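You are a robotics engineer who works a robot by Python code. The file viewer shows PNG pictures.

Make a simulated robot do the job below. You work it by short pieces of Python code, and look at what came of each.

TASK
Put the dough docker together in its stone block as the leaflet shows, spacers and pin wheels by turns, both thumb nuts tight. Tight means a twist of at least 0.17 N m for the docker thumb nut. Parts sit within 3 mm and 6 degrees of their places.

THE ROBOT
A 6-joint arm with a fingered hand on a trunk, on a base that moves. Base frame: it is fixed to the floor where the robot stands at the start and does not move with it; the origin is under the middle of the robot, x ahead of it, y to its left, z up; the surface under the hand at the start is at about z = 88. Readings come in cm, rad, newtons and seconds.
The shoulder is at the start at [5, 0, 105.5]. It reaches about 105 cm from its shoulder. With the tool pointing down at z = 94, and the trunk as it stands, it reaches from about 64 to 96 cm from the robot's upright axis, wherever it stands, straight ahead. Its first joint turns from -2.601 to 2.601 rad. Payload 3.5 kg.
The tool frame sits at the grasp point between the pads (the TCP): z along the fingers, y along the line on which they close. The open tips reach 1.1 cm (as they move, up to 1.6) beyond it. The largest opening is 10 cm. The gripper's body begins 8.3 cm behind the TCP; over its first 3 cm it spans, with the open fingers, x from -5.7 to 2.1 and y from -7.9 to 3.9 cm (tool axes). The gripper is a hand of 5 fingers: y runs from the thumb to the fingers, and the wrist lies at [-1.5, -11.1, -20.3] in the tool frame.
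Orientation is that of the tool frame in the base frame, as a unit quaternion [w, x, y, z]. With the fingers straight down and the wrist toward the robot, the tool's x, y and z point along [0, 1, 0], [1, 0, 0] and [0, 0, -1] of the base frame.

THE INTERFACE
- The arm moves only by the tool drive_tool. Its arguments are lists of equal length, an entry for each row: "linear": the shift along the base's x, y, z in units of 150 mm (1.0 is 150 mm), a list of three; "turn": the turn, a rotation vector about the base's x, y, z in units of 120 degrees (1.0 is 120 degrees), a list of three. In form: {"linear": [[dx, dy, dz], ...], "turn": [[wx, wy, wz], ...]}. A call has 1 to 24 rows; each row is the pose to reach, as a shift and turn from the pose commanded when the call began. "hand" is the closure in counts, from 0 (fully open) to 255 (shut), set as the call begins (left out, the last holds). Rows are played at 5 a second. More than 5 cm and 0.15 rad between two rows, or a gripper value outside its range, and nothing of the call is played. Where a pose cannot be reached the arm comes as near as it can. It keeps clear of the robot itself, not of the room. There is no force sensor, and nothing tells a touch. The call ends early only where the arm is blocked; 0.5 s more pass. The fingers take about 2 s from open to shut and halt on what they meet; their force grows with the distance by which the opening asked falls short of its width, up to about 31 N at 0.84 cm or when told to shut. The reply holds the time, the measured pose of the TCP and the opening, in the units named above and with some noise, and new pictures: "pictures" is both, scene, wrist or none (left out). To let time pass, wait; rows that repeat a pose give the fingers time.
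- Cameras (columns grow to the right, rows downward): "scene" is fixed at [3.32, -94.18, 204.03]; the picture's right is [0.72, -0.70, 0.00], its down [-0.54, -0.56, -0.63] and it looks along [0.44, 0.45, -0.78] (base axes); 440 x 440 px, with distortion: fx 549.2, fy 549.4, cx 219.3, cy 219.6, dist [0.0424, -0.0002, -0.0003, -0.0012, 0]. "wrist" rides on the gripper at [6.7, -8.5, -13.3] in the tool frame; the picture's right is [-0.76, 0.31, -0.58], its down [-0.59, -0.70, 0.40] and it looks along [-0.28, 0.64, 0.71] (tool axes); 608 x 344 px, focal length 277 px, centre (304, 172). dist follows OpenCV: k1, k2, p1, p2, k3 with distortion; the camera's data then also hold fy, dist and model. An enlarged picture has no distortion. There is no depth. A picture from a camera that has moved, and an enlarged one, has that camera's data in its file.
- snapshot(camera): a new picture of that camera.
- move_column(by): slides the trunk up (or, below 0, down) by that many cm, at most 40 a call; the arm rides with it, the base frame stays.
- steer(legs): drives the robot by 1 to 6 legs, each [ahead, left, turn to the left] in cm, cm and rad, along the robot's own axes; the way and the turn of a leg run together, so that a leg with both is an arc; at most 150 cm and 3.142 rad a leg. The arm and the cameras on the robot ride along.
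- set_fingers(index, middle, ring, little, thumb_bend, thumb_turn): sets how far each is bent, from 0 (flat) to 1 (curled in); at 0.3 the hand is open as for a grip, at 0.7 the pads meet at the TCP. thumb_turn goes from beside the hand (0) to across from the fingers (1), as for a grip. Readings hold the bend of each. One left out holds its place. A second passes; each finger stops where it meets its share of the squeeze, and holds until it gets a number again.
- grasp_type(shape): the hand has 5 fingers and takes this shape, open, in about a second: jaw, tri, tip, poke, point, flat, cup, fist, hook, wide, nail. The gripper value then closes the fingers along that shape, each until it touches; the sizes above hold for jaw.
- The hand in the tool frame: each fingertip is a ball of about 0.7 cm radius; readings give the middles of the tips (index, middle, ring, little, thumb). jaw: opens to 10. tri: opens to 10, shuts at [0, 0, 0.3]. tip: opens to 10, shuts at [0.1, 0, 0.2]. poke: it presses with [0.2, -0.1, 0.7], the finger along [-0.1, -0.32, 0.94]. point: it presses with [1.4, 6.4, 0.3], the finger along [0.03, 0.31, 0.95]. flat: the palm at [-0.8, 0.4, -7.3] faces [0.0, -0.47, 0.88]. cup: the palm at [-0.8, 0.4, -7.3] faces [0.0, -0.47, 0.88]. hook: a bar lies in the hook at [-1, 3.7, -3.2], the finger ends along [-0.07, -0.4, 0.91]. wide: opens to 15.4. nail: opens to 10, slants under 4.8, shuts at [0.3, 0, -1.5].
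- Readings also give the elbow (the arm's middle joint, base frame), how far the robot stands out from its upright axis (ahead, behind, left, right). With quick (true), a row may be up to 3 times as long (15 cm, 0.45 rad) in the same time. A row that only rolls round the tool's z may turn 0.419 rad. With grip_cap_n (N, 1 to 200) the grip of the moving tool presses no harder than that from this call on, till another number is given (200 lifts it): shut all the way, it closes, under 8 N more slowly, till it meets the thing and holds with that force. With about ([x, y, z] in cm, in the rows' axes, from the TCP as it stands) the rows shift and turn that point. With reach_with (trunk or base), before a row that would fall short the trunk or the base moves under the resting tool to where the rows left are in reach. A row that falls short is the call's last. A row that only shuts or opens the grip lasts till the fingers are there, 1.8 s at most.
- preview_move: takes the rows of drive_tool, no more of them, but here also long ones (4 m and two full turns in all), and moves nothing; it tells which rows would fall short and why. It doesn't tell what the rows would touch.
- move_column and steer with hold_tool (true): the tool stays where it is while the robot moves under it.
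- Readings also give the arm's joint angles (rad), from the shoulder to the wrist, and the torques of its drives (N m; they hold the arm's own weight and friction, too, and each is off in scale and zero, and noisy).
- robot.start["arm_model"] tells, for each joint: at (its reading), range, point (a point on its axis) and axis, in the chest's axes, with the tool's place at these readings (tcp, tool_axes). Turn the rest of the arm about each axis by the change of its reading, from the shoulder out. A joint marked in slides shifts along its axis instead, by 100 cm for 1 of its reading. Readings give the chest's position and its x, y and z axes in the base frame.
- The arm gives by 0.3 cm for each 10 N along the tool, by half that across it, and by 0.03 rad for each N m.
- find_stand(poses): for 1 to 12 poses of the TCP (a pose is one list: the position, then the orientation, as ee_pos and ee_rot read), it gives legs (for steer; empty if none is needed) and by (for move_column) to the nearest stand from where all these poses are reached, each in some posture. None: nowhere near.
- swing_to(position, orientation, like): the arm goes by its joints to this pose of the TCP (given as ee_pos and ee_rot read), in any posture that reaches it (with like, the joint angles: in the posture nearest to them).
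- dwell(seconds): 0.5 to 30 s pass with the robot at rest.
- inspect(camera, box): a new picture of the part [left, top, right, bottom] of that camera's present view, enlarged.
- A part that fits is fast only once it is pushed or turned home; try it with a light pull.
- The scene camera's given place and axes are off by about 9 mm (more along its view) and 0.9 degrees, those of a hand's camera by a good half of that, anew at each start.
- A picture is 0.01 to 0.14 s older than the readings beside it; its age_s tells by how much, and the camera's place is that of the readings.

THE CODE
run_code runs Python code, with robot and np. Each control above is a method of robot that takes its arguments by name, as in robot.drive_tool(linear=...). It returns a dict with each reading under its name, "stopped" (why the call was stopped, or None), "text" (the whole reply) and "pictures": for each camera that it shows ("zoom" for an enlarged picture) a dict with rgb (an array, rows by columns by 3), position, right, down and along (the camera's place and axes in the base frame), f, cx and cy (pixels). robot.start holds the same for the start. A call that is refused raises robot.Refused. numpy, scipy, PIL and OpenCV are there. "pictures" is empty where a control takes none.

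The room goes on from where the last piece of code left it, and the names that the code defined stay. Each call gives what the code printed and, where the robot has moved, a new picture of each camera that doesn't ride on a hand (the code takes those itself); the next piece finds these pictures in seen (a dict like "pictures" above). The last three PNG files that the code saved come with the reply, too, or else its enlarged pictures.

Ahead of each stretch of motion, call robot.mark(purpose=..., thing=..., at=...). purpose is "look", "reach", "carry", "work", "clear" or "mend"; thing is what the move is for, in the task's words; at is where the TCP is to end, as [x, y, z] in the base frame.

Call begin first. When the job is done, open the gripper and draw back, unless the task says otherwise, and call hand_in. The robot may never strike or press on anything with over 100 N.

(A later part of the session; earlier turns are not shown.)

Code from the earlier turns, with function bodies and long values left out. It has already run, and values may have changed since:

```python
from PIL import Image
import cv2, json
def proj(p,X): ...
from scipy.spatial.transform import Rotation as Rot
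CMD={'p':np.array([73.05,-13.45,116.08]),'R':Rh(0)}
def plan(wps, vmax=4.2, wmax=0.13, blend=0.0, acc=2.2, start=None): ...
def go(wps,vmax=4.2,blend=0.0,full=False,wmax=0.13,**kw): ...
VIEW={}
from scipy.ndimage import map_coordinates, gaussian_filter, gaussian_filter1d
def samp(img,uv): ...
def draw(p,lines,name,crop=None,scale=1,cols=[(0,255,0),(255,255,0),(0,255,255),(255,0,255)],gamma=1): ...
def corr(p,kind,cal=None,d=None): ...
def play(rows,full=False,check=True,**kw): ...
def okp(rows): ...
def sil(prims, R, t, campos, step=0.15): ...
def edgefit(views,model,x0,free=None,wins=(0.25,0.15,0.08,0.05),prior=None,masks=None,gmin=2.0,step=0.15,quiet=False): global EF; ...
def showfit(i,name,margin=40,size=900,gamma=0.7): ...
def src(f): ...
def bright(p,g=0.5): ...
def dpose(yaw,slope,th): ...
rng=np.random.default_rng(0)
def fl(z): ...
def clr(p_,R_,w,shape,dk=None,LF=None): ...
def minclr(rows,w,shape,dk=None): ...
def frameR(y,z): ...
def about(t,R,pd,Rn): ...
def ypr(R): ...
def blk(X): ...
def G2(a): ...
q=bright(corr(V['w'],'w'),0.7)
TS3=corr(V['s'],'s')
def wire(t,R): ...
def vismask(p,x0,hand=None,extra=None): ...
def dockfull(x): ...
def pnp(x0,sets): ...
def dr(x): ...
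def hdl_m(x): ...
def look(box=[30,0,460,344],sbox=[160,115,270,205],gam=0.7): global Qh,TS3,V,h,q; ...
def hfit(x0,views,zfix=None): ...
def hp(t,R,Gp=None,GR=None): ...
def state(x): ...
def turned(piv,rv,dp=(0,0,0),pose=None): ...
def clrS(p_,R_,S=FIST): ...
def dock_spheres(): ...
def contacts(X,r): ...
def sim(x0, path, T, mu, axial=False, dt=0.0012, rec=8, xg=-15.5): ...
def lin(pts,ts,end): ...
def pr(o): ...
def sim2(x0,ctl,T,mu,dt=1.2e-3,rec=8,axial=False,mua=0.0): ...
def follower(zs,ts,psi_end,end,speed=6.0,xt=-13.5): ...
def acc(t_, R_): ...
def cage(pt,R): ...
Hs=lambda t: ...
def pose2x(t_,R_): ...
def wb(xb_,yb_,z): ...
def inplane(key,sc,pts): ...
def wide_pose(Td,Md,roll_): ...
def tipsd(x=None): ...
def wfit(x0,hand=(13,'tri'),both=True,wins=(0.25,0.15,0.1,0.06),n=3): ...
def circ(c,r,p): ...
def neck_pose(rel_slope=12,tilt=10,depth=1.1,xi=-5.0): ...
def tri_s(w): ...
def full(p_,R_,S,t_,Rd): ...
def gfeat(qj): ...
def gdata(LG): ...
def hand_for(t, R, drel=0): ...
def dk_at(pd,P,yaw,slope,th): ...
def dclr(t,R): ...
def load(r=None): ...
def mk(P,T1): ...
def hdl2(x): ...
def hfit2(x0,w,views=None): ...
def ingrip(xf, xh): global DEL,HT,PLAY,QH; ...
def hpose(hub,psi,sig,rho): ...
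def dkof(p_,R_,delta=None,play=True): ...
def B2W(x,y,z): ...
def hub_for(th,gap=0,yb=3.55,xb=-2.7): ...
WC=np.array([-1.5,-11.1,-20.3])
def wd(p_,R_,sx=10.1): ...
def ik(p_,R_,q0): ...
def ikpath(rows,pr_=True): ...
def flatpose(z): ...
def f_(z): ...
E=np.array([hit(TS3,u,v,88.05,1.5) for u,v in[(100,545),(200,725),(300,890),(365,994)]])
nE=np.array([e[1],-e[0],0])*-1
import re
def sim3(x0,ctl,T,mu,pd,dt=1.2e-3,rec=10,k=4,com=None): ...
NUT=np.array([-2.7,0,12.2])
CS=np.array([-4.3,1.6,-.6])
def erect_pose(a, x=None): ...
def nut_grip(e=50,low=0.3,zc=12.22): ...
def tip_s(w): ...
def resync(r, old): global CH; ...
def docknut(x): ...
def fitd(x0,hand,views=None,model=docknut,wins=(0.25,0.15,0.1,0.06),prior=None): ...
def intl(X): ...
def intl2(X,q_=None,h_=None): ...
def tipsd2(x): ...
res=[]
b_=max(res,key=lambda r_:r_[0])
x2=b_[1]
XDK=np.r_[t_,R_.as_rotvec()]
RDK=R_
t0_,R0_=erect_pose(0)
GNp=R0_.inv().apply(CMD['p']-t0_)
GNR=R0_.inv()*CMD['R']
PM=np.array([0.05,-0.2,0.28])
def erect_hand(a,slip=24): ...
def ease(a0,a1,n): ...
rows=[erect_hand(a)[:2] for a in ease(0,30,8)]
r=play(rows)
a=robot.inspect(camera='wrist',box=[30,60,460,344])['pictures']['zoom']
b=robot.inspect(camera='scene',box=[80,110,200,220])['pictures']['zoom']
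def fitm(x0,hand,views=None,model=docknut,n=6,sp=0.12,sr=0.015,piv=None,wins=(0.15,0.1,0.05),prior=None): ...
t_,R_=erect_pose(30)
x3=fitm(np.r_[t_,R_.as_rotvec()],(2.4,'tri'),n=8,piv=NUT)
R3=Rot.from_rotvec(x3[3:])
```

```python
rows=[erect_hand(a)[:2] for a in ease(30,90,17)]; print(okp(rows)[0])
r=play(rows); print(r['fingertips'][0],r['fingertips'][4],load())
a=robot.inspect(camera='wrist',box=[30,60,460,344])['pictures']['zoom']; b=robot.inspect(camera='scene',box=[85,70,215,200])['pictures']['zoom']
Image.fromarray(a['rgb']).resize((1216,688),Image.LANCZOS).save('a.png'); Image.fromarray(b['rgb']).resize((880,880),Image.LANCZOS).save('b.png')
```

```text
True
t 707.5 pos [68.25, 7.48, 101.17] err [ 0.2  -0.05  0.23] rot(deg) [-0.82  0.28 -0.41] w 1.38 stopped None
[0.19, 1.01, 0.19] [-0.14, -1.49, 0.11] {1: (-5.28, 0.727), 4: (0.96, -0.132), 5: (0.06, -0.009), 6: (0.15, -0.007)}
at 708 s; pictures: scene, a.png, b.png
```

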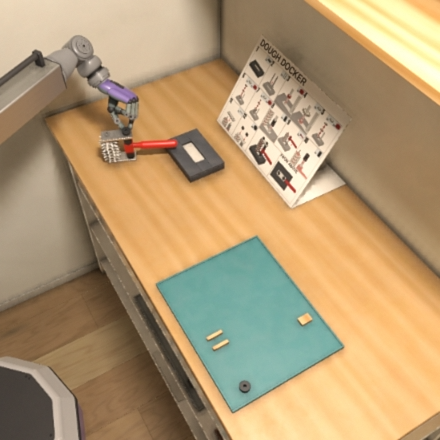

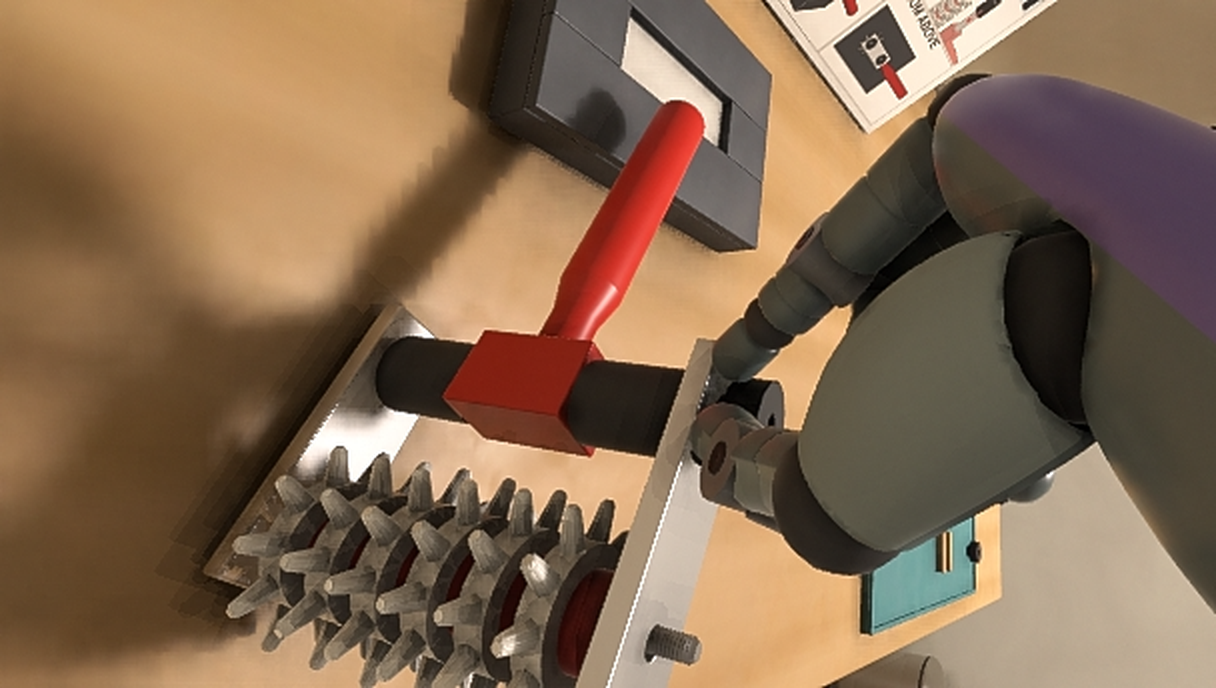

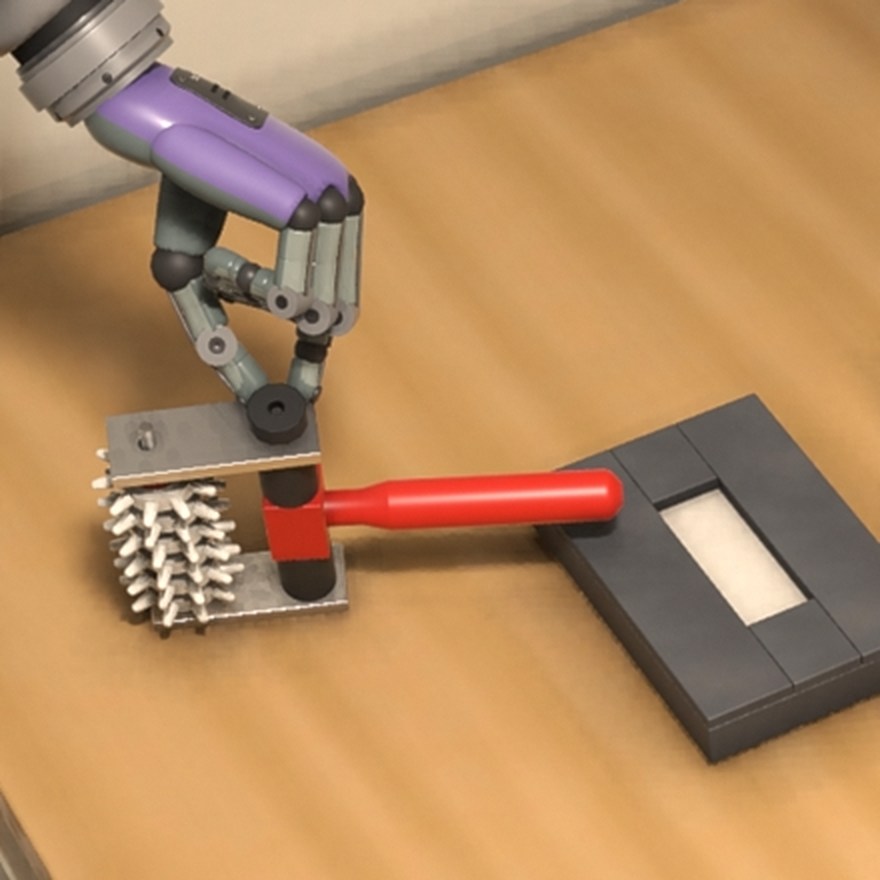

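```python
look(box=[30,0,460,344],sbox=[85,100,200,190])
```

```text
[[0.19, 1.01, 0.19], [-0.82, -1.39, -4.19], [-2.41, -1.83, -4.99], [-3.24, -1.65, -5.65], [-0.14, -1.49, 0.11]]
at 710 s; pictures: a.png, b.png
```

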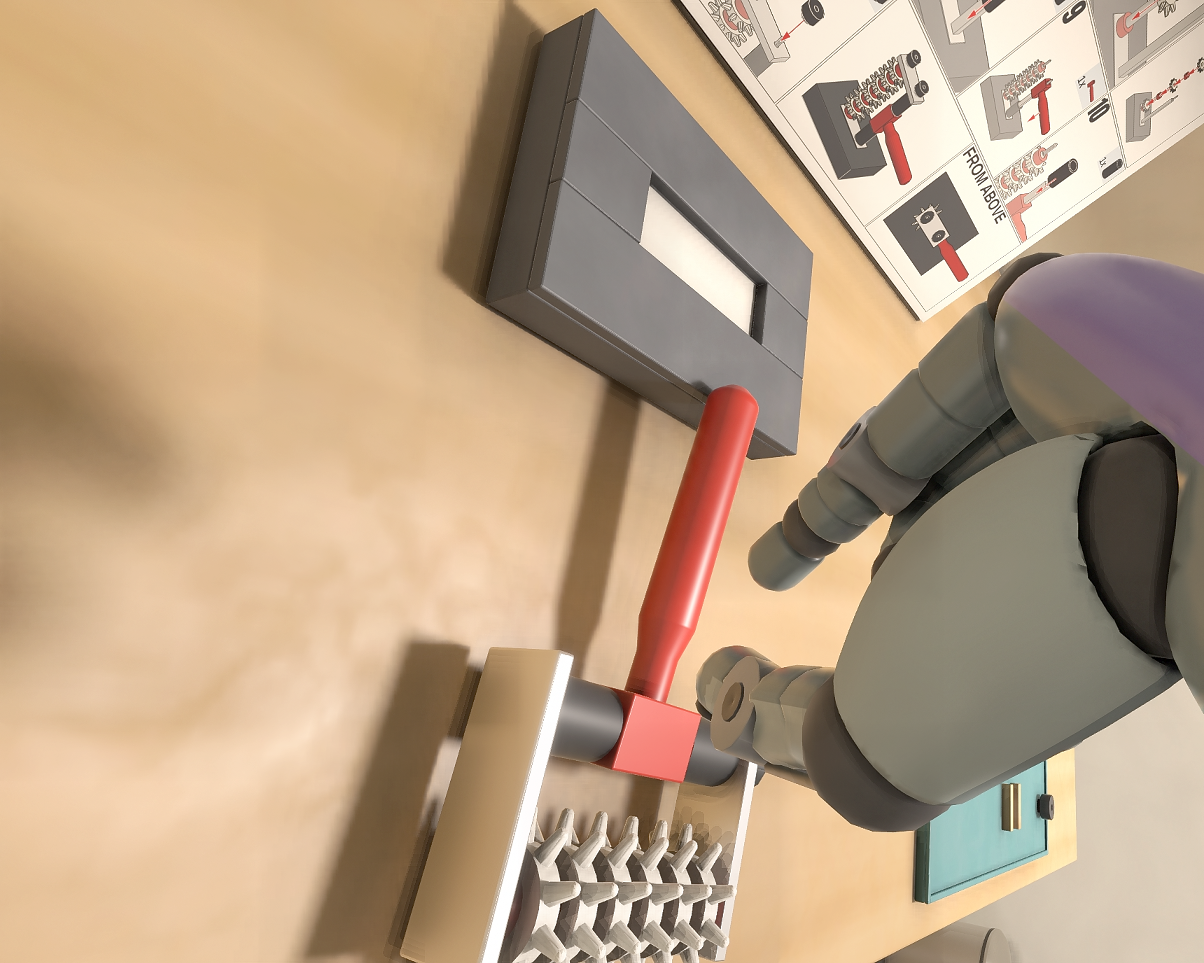

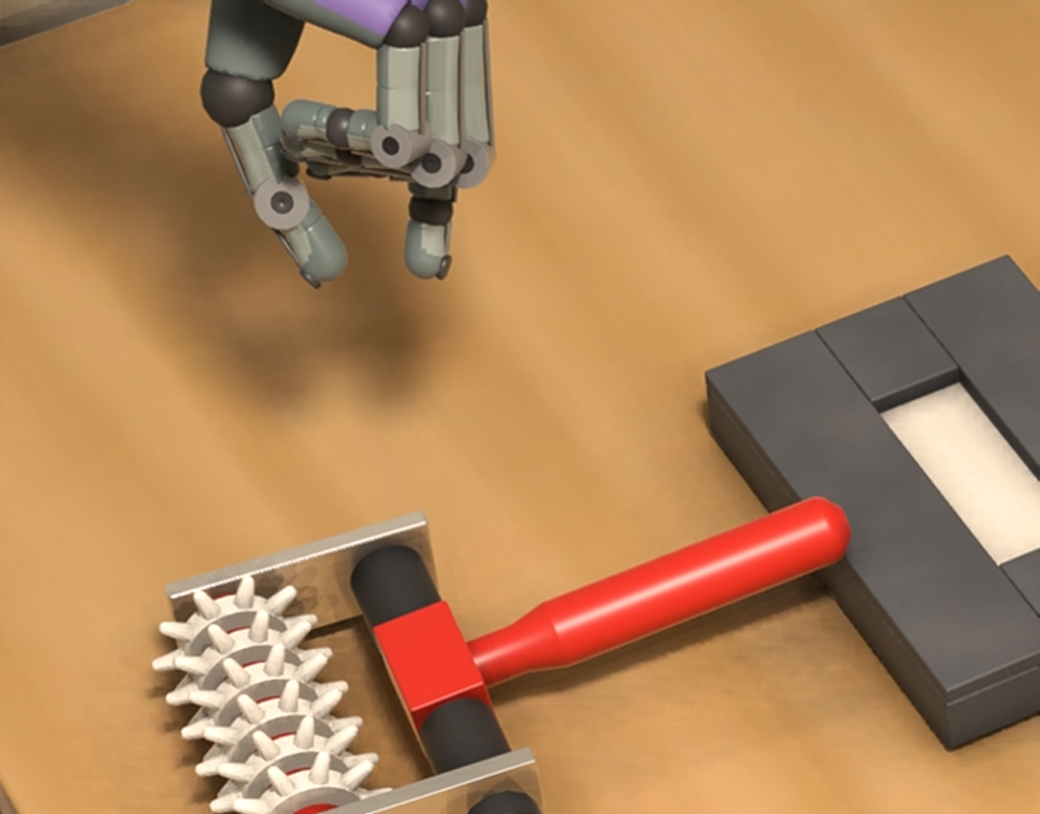

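```python
look(box=[30,0,460,344],sbox=[65,120,200,235])
```

```text
[[0.19, 1.01, 0.19], [-0.82, -1.39, -4.19], [-2.41, -1.83, -4.99], [-3.24, -1.65, -5.65], [-0.14, -1.49, 0.11]]
at 710 s; pictures: a.png, b.png
```

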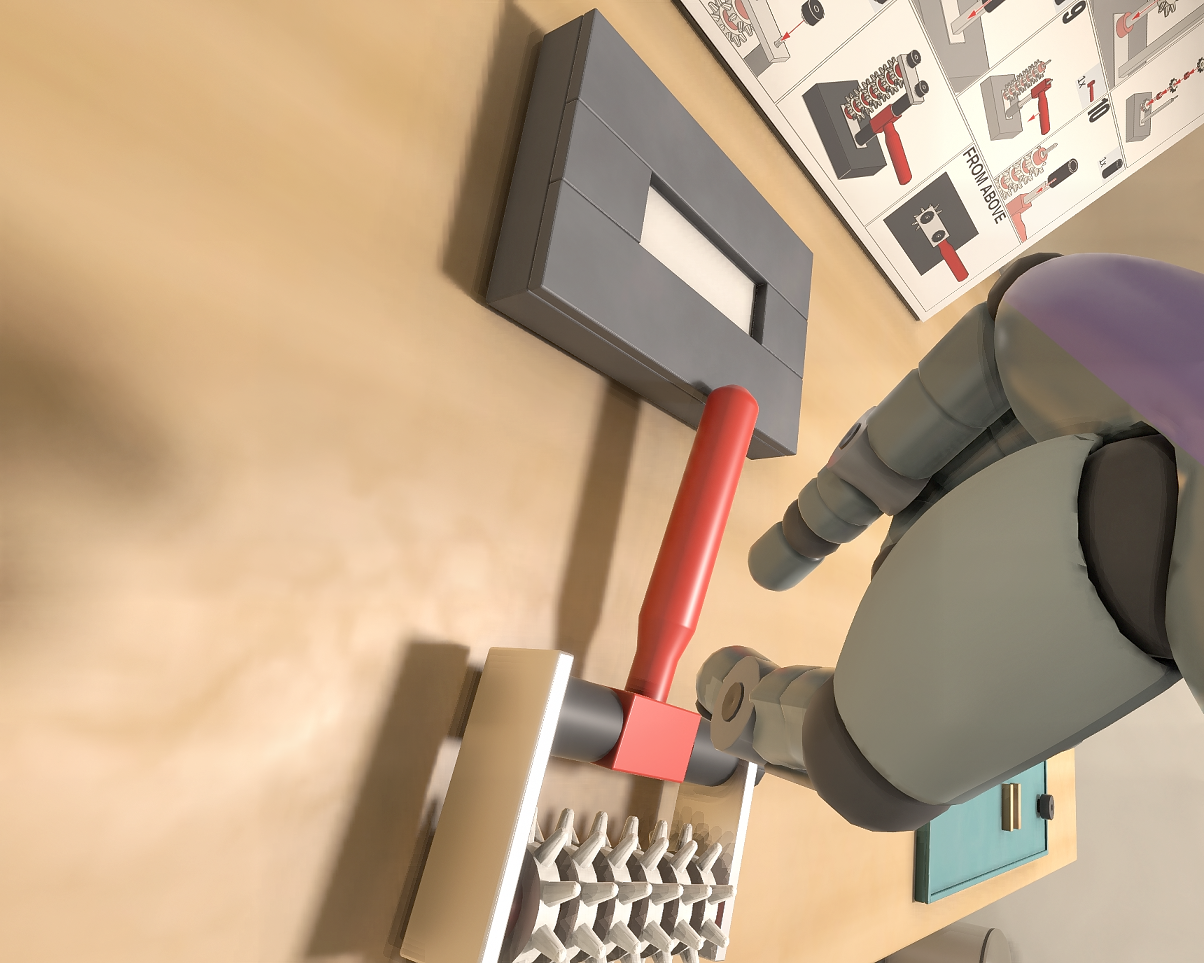

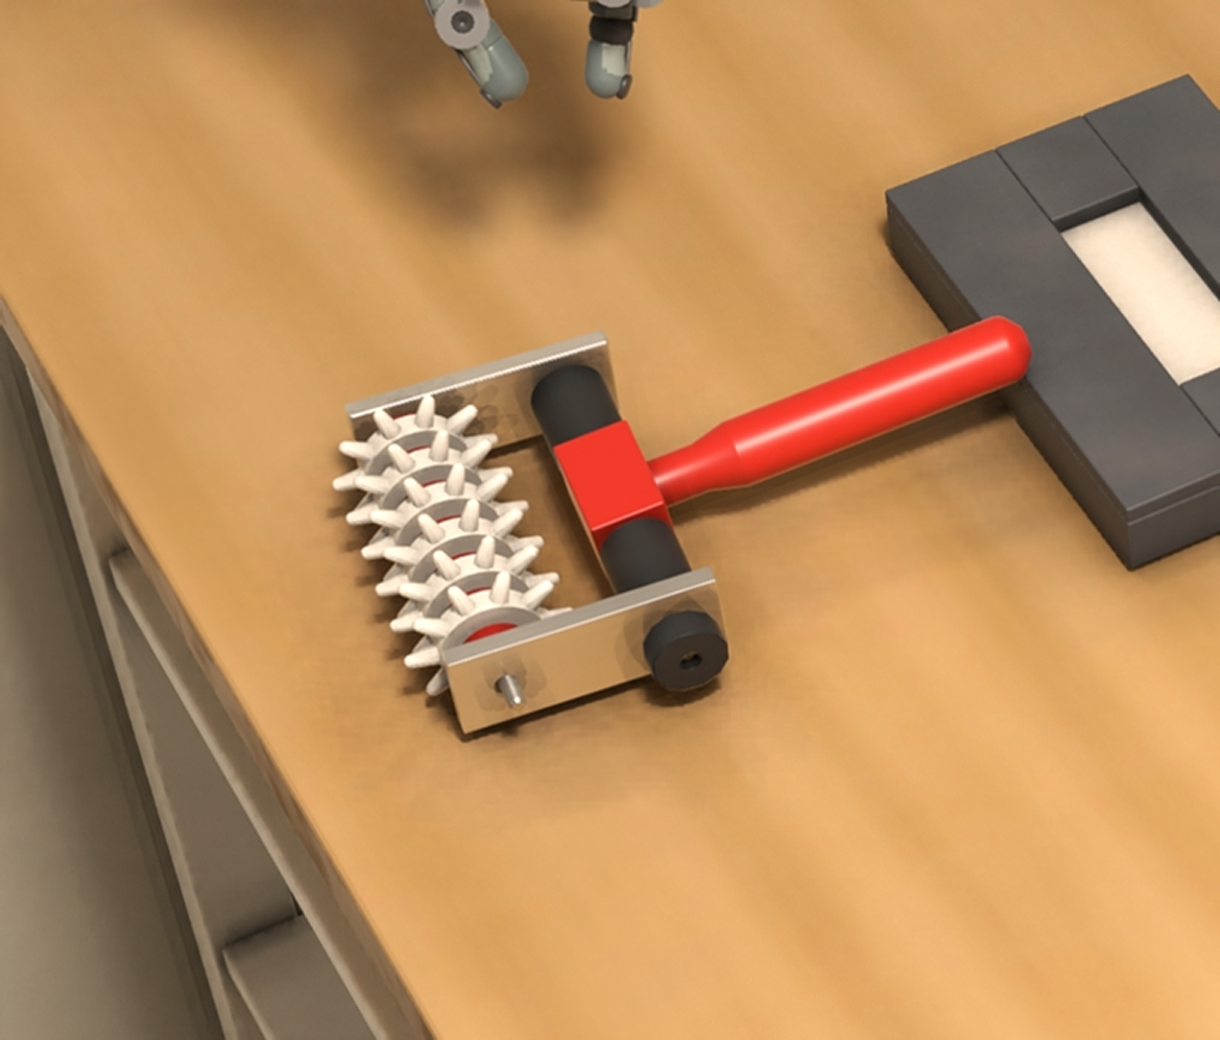

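```python
Ls=[((4.3,-1.6,11.3),(447,665)),((-4.3,-1.6,11.3),(715,581)),((4.3,1.6,11.3),(463,733)),((4.3,-1.6,10.7),(441,652)),((-4.3,-1.6,10.7),(708,568)),((-4.3,-1.6,-.6),(602,332)),((-4.3,-1.6,0),(607,343)),((4.3,-1.6,-.6),(346,405)),((4.3,-1.6,0),(351,417))]
Lw=[((-4.3,1.6,-.6),(489,648)),((-4.3,-1.6,-.6),(560,651)),((-4.3,-1.6,0),(574,656)),((4.3,1.6,-.6),(400,957))]
R0_=dpose(162,0,180); x1=pnp(np.r_[63,6.5,90.6,R0_.as_rotvec()],[(TS3,1.5,1,Ls),(q,.7,.4,Lw)]); dr(x1)
x1=fitm(x1,(2,'tri'),[q,TS3],model=dockfull,n=3,sp=.05,sr=.005); R1=Rot.from_rotvec(x1[3:]); state(x1)
for nm,P in dict(wheel6=[5.4,0,9.2],wheel1=[5.4,0,1.2],nut=[-2.7,0,12.2],sqc=[-4.3,1.6,-.6],axc=[4.3,1.6,-.6],end=[-16.6,0,5.3]).items():
    X=x1[:3]+R1.apply(P); print(nm,X.round(2),'from edge',((X-E[0])@nE).round(1),'blk',blk(X).round(1))
def nutphase(pic,x,c=(-2.7,0),zs=(11.85,12.6),show_=None):
    R=Rot.from_rotvec(x[3:6]); im=cv2.GaussianBlur(pic['rgb'].astype(np.float32).mean(2),(0,0),1.0); cam_=R.inv().apply(np.array(pic['position'])-x[:3])-[c[0],c[1],0]; a0=np.degrees(np.arctan2(cam_[1],cam_[0]))
    A=np.arange(a0-62,a0+62,0.5); Z=np.linspace(*zs,9); I=np.array([samp(im,proj(pic,x[:3]+R.apply(np.c_[c[0]+1.235*np.cos(np.radians(A)),c[1]+1.235*np.sin(np.radians(A)),0*A+z]))) for z in Z]).mean(0)
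    G=abs(gaussian_filter1d(np.log(I+5),1.5,order=1)); ph=np.arange(0,30,0.5); S=[G[np.abs((A-p+15)%30-15)<1.3].mean() for p in ph]; return float(ph[int(np.argmax(S))]),round(float(max(S)/np.mean(S)),1),A[[i for i in range(2,len(A)-2) if G[i]==G[max(0,i-14):i+15].max()]].round(1).tolist()
names=sorted([k for k in VIEW if re.fullmatch(r'v\d+',k)],key=lambda s:int(s[1:]))[-9:]; print([(k,VIEW[k]['r']['clock']) for k in names])
```

```text
rms 1.15 max 3.9
[62.4   5.97 90.55] yaw,slope,th [157.6  -0.5 179.9] handle [67.44 -1.74 90.62] top [58.21 -4.2  90.56]
[545, 546, 565] [62.35  6.01 90.63] yaw,slope,th [158.    0.1 180.2] handle [67.45 -1.66 90.6 ] top [58.23 -4.19 90.59]
table -0.05 at [2.4 2.6 9.2]
block -0.19 at [-16.4  -0.1   4.1]
leaf 20.13 at [-16.4   0.7   4.4]
handle in tool [array([-2.  ,  5.3 , 12.76]), array([-0.17, 10.91, 11.7 ])] axes in tool [[-0.31, -0.94, 0.18], [0.46, 0.02, 0.89], [-0.84, 0.35, 0.42]]
wheel6 [53.89 -0.5  90.61] from edge 4.5 blk [-2.4 27.9 -0.5]
wheel1 [56.89  6.92 90.64] from edge 5.6 blk [ 5.5 26.9 -0.5]
nut [60.28 -6.31 90.58] from edge 12.2 blk [-6.4 20.3 -0.5]
sqc [66.56  4.96 89.02] from edge 15.4 blk [ 6.2 17.1 -2.1]
axc [58.58  8.18 89.04] from edge 6.9 blk [ 7.2 25.6 -2.1]
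end [75.75 -5.12 90.58] from edge 26.8 blk [-1.2  5.6 -0.5]
[('v209', 675.4), ('v210', 692.1), ('v211', 693.8), ('v212', 697.7), ('v213', 699.2), ('v214', 701.3), ('v215', 703.5), ('v216', 707.5), ('v217', 707.5)]
at 710 s; pictures: a.png, b.png
```

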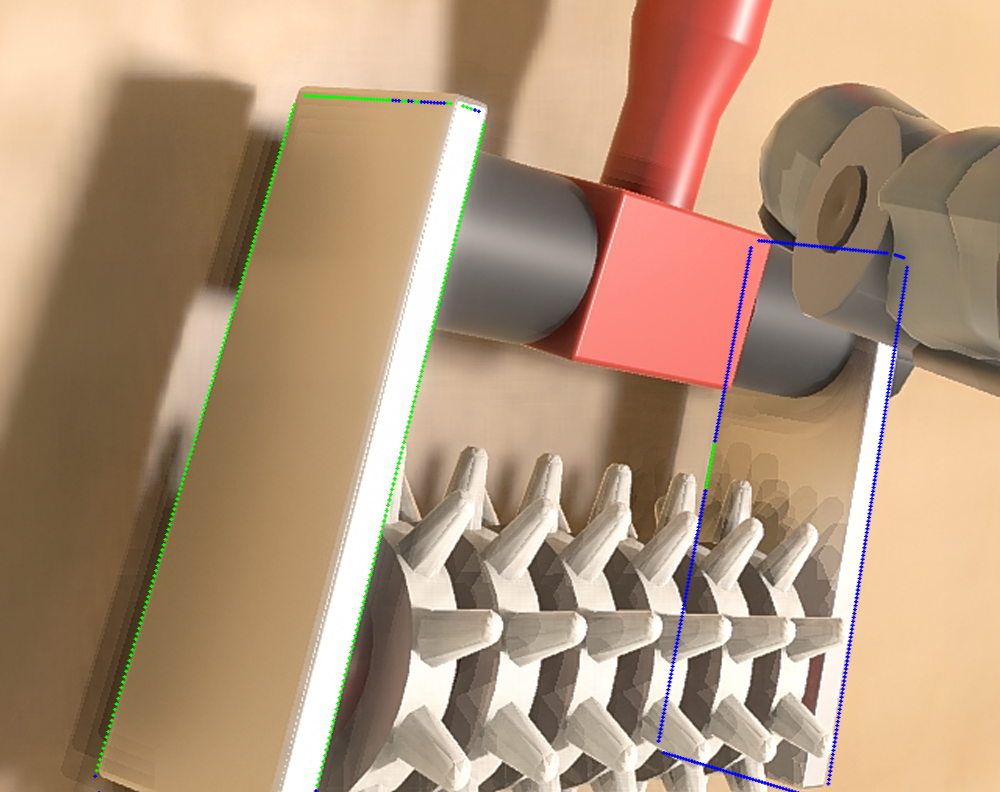

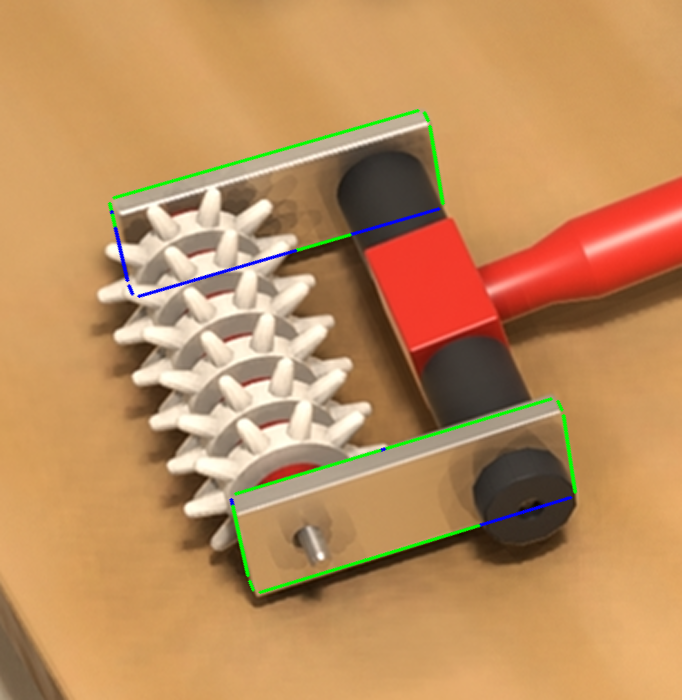

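```python
XN=x1.copy()
R_=dpose(139.1,8.0,179.4)
for nm,x0_ in(('v212',np.r_[64.5,7.64,90.29,R_.as_rotvec()]),('v213',np.r_[64.7,7.65,90.26,R_.as_rotvec()])):
    pic=bright(corr(VIEW[nm]['w'],'w'),0.6); x=edgefit([pic],docknut,x0_,wins=(0.12,0.06),step=0.06,gmin=1.2,masks=[vismask(pic,x0_,None)],quiet=True); print(nm,nutphase(pic,x))
    R=Rot.from_rotvec(x[3:]); ph=nutphase(pic,x)[0]; L=[x[:3]+R.apply([[-2.7+1.25*np.cos(a),1.25*np.sin(a),z] for z in(12.75,12.95)]) for a in np.radians(ph+30*np.arange(12))]; uv=proj(pic,x[:3]+R.apply([-2.7,0,12.2])[None])[0]
    draw(pic,L,'a.png' if nm=='v212' else 'b.png',crop=[uv[0]-130,uv[1]-130,uv[0]+130,uv[1]+130],scale=3.5,gamma=.7,cols=[(0,255,0)])
```

```text
v212 (5.5, 1.6, [-120.9, -89.4, -81.4, -63.4, -53.9, -23.9, -0.9])
v213 (5.5, 1.9, [-118.0, -78.5, -54.0, -24.0, 3.0])
at 710 s; pictures: a.png, b.png
```

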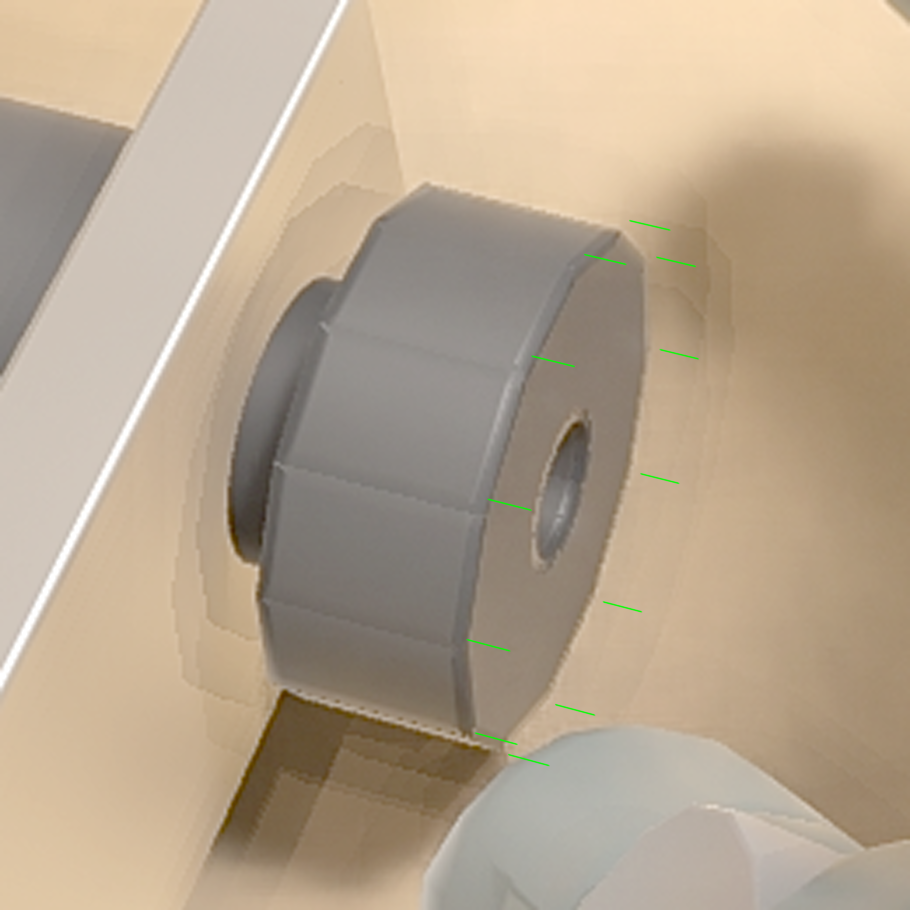

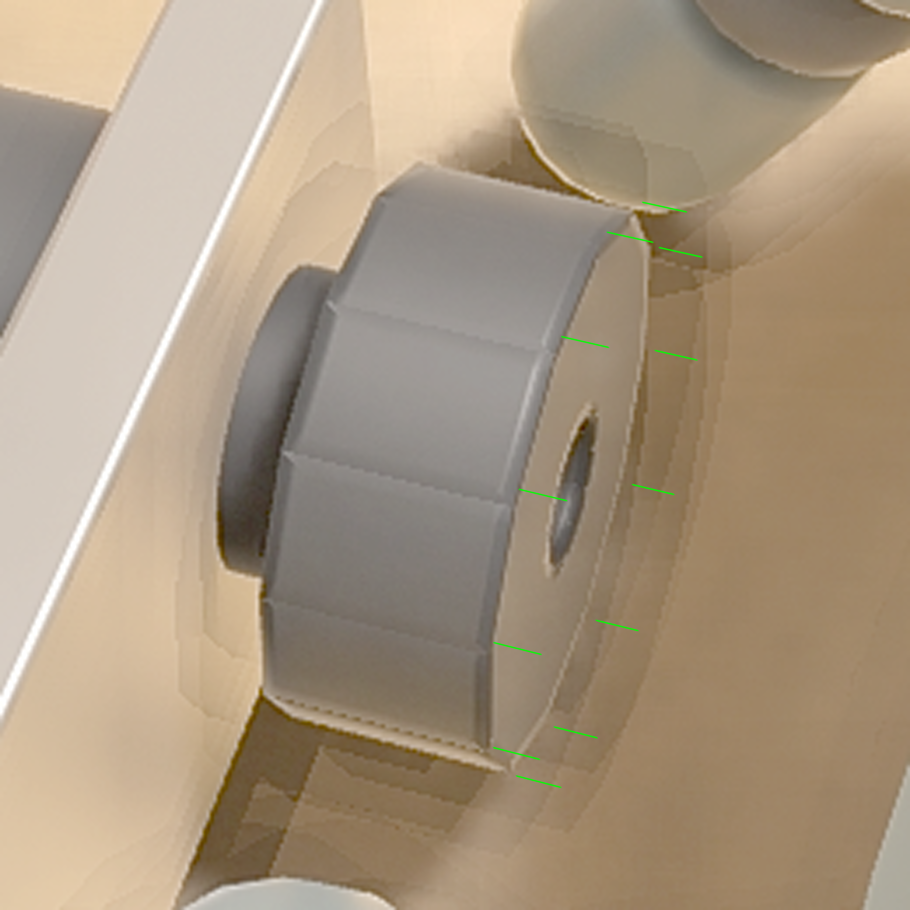

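```python
R_=dpose(157.8,0,180); XDK=np.r_[62.38,5.99,90.62,R_.as_rotvec()]; RDK=R_
PMT=np.array([0.06,-0.15,0.28])
def nut_grip(e=50,ph=-9.0,zc=12.22):
    R=Rot.from_rotvec([0,0,np.radians(ph)])*frameR([-1,0,0],-np.array([0,-np.sin(np.radians(e)),np.cos(np.radians(e))])); return np.array([-2.7,0,zc])-R.apply(PMT),R
def erect_pose(a,x=None):
    x=XDK if x is None else x; R0=Rot.from_rotvec(x[3:]); y0=ypr(R0)[0]; rw=x[2]-88.05; P1=np.array([-2.7,rw,1.2]); P2=np.array([-2.7,1.6,-.6]); a1=np.degrees(np.arctan((rw-1.6)/1.8)); Rf=lambda a:dpose(y0,0,180-a)
    c=x[:3]+Rf(0).apply(P1)
    if a<=a1: return c-Rf(a).apply(P1),Rf(a)
    c2=c+Rf(a1).apply(P2-P1); return c2-Rf(a).apply(P2),Rf(a)
GNp,GNR=nut_grip(48)
def erect_hand(a): t_,R_=erect_pose(a); return (*hp(t_,R_,GNp,GNR),t_,R_)
for a in(0,30,60,87):
    p_,R_,t_,Rd=erect_hand(a); W=p_+R_.apply(WC); print(a,p_.round(1),W.round(1),wd(p_,R_,-5.5),(p_+R_.apply([6.7,-8.5,-13.3])).round(1),{k:v for k,v in full(p_,R_,tip_s(2.4),t_,Rd).items() if k in('table','block','top','whl','stud')})
pG,RG=erect_hand(0)[:2]; pre=pG+RG.apply([0,0,-2.4])
rows=plan([((CMD['p']+pre)/2*[1,1,0]+[0,0,100],Rot.from_rotvec((RG*CMD['R'].inv()).as_rotvec()*.6)*CMD['R']),(pre+RG.apply([0,0,-3.0]),RG),(pre,RG)],vmax=2.2,wmax=0.13,blend=1.0)
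Q_=ikpath(rows+[erect_hand(a)[:2] for a in range(0,88,6)]); print(len(rows),okp(rows)[0],Q_.min(0).round(2),Q_.max(0).round(2),abs(Q_[:,5]).min().round(2),min(min(full(p_,R_,tip_s(4),XDK[:3],RDK).values()) for p_,R_ in rows))
```

```text
0 [60.3 -6.6 90.8] [ 46.7 -16.9 106.4] (56.7, 46) [ 53.2  -7.9 106.3] {'table': 1.66, 'block': 9.59, 'top': 0.33, 'whl': 2.31, 'stud': 2.25}
30 [61.4 -4.  96.1] [ 51.5  -5.2 117. ] (57.3, 55) [ 57.4   2.4 111.5] {'table': 6.89, 'block': 11.61, 'top': 0.33, 'whl': 2.31, 'stud': 2.25}
60 [ 63.5   1.  100.2] [ 57.7  10.1 120.8] (64.0, 75) [ 62.1  14.  111.4] {'table': 11.09, 'block': 13.72, 'top': 0.33, 'whl': 2.31, 'stud': 2.25}
87 [ 65.8   6.7 101.2] [ 63.3  23.7 116.7] (72.9, 91) [ 65.8  23.1 105.9] {'table': 12.19, 'block': 13.44, 'top': 0.33, 'whl': 2.31, 'stud': 2.25}
13 True [-0.32  1.31  0.    0.08 -0.92 -1.56 -0.02] [ 0.36  1.59  0.    0.24  0.76 -0.8   0.86] 0.8 1.53
at 710 s; pictures: scene
```

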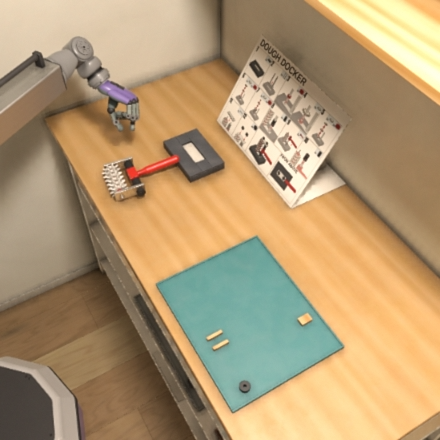

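```python
robot.mark(purpose='mend',thing='docker (pinch nut 1 on its flats)',at=pG.round(1).tolist())
r=play(rows,hand=158); print(r['fingertips'][0],r['fingertips'][4]); look(box=[30,0,460,344],sbox=[80,130,190,220])
def docknut(x): return dockfull(x)+[('cyl',[-2.7,0,11.8],[-2.7,0,12.65],1.22)]
x1=fitm(XDK,(4,'tri'),n=8,piv=NUT); R1=Rot.from_rotvec(x1[3:])
def ntool(x): v=intl2(x[:3]+Rot.from_rotvec(x[3:]).apply([-2.7,0,12.22])); return np.array([v[1],v[0],-v[2]])
print('nut in tool',ntool(x1).round(2),nutphase(q,x1))
```

```text
t 713.0 pos [60.06, -8.6, 92.61] err [ 0.07 -0.38  0.09] rot(deg) [-0.72  0.33 -0.26] w 3.98 stopped None
[-0.04, 2.63, 0.33] [-0.02, -2.58, 0.34]
[[-0.04, 2.63, 0.33], [-0.85, -1.24, -3.23], [-2.48, -1.66, -4.11], [-3.33, -1.52, -4.8], [-0.02, -2.58, 0.34]]
[103, 145, 147, 247, 250, 327, 346, 356] [62.42  5.85 90.51] yaw,slope,th [158.2  -0.1 180.1] handle [67.54 -1.8  90.52] top [58.33 -4.36 90.49]
nut in tool [ 0.26 -0.2   3.  ] (17.0, 1.6, [-132.0, -105.0, -80.0, -61.5, -50.0, -10.5])
at 713 s; pictures: scene, b.png, a.png
```

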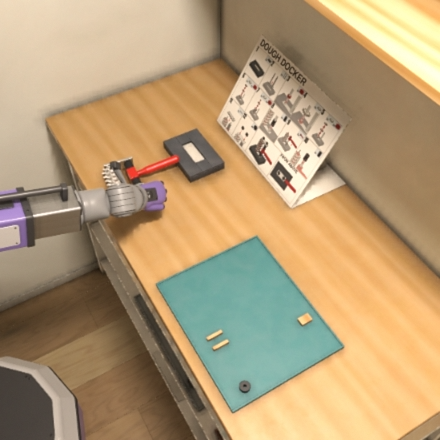

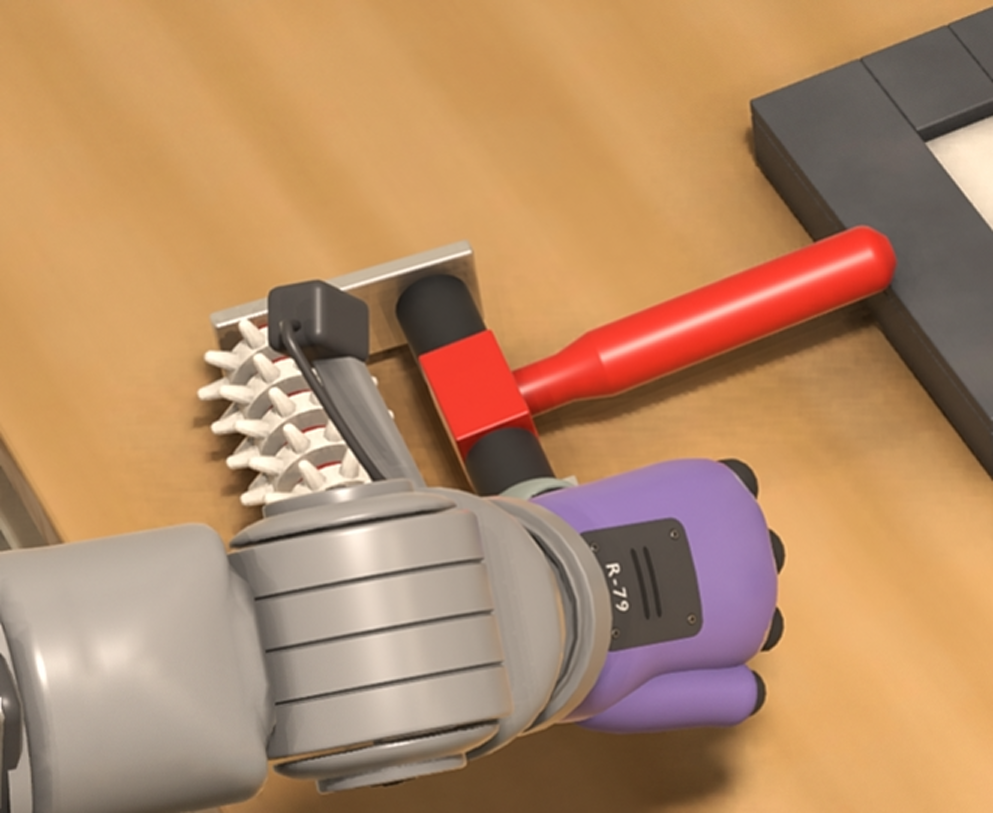

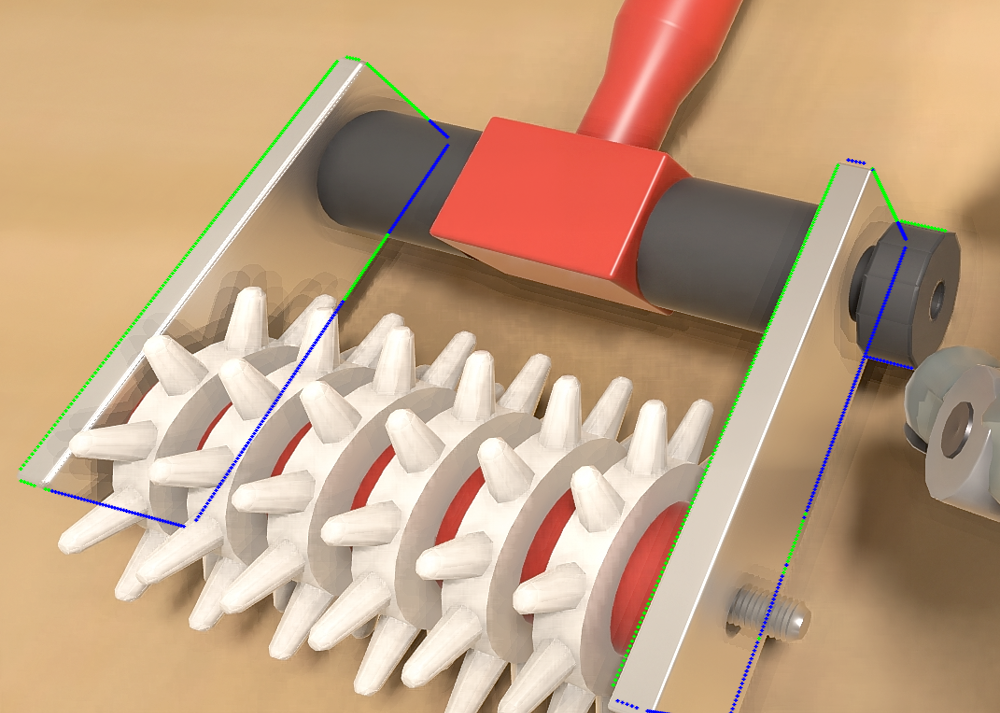

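```python
def nutpic(pic,x,ph,name,c=(-2.7,0),zz=(12.75,12.95),half=130):
    R=Rot.from_rotvec(x[3:6]); L=[x[:3]+R.apply([[c[0]+1.25*np.cos(a),c[1]+1.25*np.sin(a),z] for z in zz]) for a in np.radians(ph+30*np.arange(12))]; uv=proj(pic,x[:3]+R.apply([c[0],c[1],12.2])[None])[0]
    draw(pic,L,name,crop=[uv[0]-half,uv[1]-half,uv[0]+half,uv[1]+half],scale=450/half,gamma=.6,cols=[(0,255,0)])
nutpic(q,x1,6,'a.png')
```

```text
at 713 s; pictures: a.png
```

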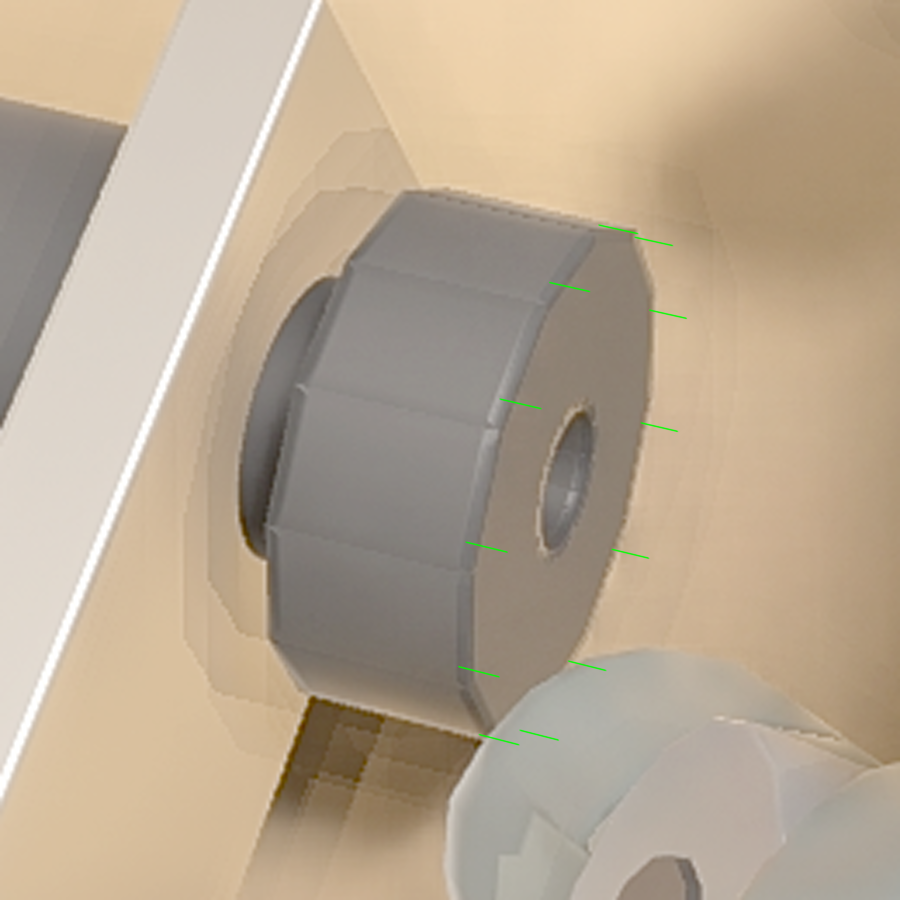

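```python
XDK=x1.copy(); XDK[2]=90.58; RDK=R1
nt=ntool(x1); nW=CMD['p']+CMD['R'].apply(nt); Rn=Rot.from_rotvec(R1.apply([0,0,np.radians(3.5)]))*CMD['R']; PMT=np.array([0.07,-0.15,0.29])
p1=nW-Rn.apply(PMT)
r=go([(p1+Rn.apply([0,0,-1.2]),Rn),(p1,Rn)],vmax=0.6,blend=0.3); look(box=[30,0,460,344],sbox=[80,130,190,220])
x2=fitm(XDK,(4,'tri'),n=8,piv=NUT); R2=Rot.from_rotvec(x2[3:]); print('nut in tool',ntool(x2).round(2),tipsd2(x2)[0],tipsd2(x2)[4]); nutpic(q,x2,10,'b.png',half=200)
```

```text
t 714.4 pos [60.5, -6.54, 90.69] err [ 0.1  -0.26  0.01] rot(deg) [-0.49  0.22 -0.21] w 3.98 stopped None
[[-0.04, 2.63, 0.33], [-0.85, -1.24, -3.23], [-2.48, -1.66, -4.11], [-3.33, -1.52, -4.8], [-0.02, -2.58, 0.34]]
[149, 214, 220, 269, 331, 331, 339, 342] [62.1   5.78 90.48] yaw,slope,th [158.8   0.2 179.1] handle [67.31 -1.81 90.53] top [58.12 -4.48 90.66]
nut in tool [ 0.16 -0.25 -0.13] [-5.53, 0.74, 12.12] [-0.34, 0.26, 11.98]
at 714 s; pictures: scene, a.png, b.png
```

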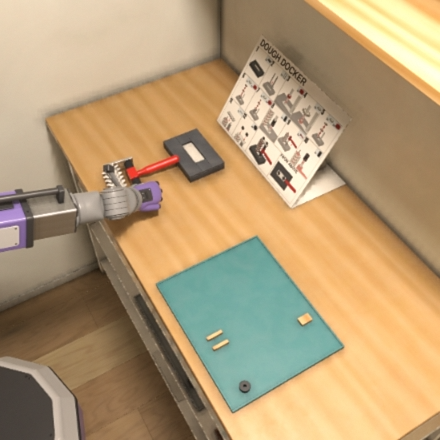

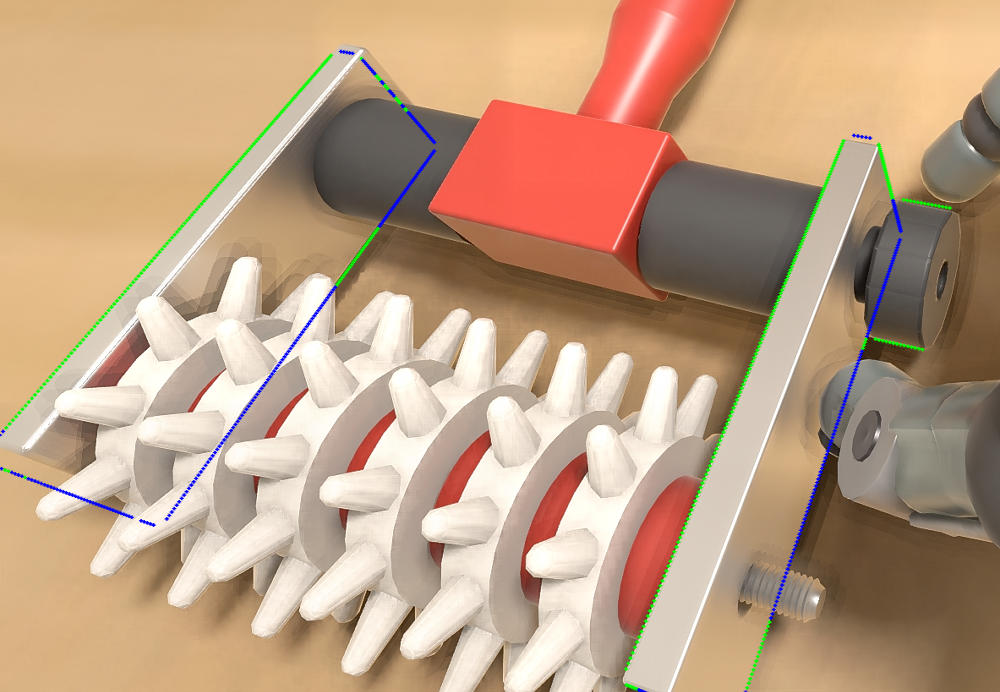

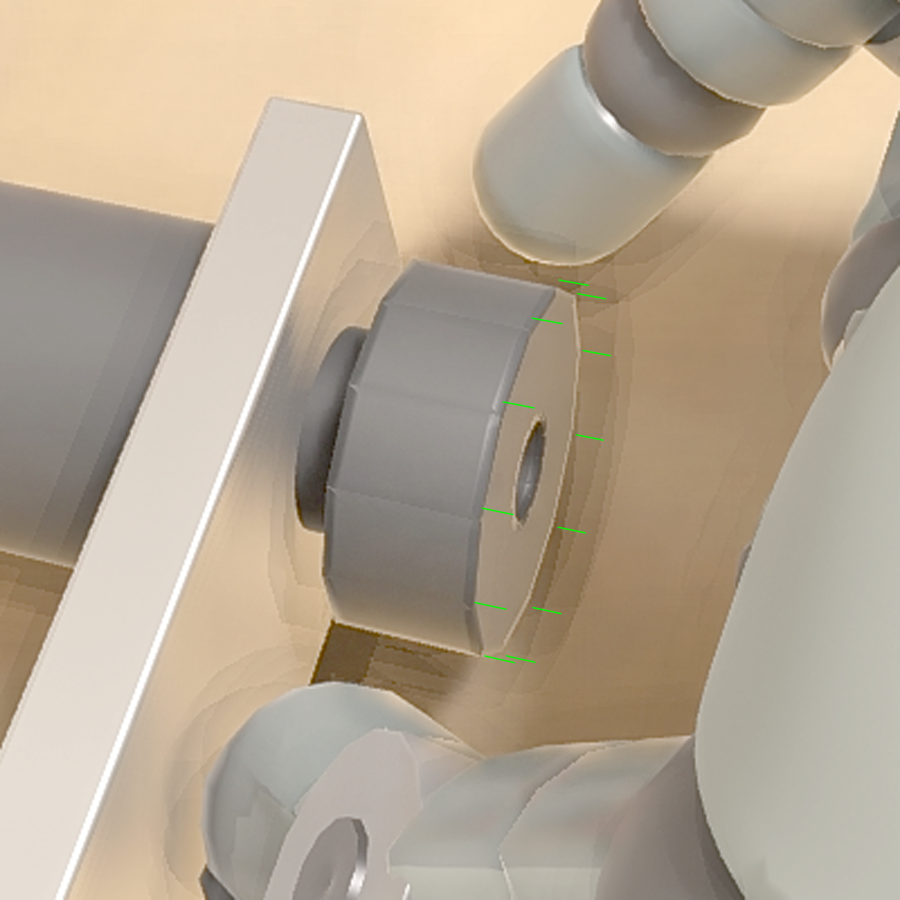

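```python
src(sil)
def dock_in(x): return docknut(x)+[('line',[-4.2,-1.585,-.015],[4.2,-1.585,-.015]),('line',[-4.2,-1.585,11.285],[4.2,-1.585,11.285]),('line',[4.29,-1.59,-.55],[4.29,-1.59,-.05]),('line',[4.29,-1.59,10.75],[4.29,-1.59,11.25])]
draw(q,wire(XDK[:3],RDK)[:2],'b.png',scale=.8)
x2=fitm(XDK,(4,'tri'),model=dock_in,n=16,sp=0.1,sr=0.006,piv=NUT,wins=(0.12,0.08,0.04)); R2=Rot.from_rotvec(x2[3:]); print('nut in tool',ntool(x2).round(2),tipsd2(x2)[0],tipsd2(x2)[4])
```

```text
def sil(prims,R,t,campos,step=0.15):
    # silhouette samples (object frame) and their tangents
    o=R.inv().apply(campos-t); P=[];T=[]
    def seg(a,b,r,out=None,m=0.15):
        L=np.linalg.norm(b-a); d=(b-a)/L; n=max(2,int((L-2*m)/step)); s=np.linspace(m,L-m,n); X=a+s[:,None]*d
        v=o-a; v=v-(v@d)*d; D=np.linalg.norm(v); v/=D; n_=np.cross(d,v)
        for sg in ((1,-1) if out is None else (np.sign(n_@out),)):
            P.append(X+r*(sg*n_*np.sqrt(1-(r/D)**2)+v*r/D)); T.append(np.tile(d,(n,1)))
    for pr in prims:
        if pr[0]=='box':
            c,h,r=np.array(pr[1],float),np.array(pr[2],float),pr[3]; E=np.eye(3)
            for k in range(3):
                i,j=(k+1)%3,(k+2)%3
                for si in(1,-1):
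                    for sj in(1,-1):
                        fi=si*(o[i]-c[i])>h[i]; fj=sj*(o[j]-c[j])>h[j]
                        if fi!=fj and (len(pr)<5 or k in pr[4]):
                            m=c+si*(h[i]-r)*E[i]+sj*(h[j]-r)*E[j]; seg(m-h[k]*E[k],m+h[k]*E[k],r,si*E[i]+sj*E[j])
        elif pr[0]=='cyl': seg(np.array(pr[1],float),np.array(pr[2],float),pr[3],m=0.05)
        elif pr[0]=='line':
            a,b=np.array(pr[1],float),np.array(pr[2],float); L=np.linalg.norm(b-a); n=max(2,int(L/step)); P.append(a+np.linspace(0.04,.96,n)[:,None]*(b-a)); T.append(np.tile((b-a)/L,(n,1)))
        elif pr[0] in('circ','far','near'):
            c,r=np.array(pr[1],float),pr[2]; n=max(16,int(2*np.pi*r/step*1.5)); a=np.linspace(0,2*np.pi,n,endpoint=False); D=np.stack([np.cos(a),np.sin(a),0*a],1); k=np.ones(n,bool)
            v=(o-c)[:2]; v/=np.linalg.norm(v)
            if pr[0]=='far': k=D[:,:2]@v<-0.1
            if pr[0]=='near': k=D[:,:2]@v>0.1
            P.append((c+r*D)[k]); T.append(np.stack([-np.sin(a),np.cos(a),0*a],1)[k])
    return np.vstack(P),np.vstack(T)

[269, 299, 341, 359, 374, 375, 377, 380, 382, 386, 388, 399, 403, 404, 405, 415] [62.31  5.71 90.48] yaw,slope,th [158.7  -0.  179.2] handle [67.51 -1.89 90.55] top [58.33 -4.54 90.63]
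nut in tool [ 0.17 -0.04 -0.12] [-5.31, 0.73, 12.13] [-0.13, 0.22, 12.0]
at 714 s; pictures: b.png, a.png
```

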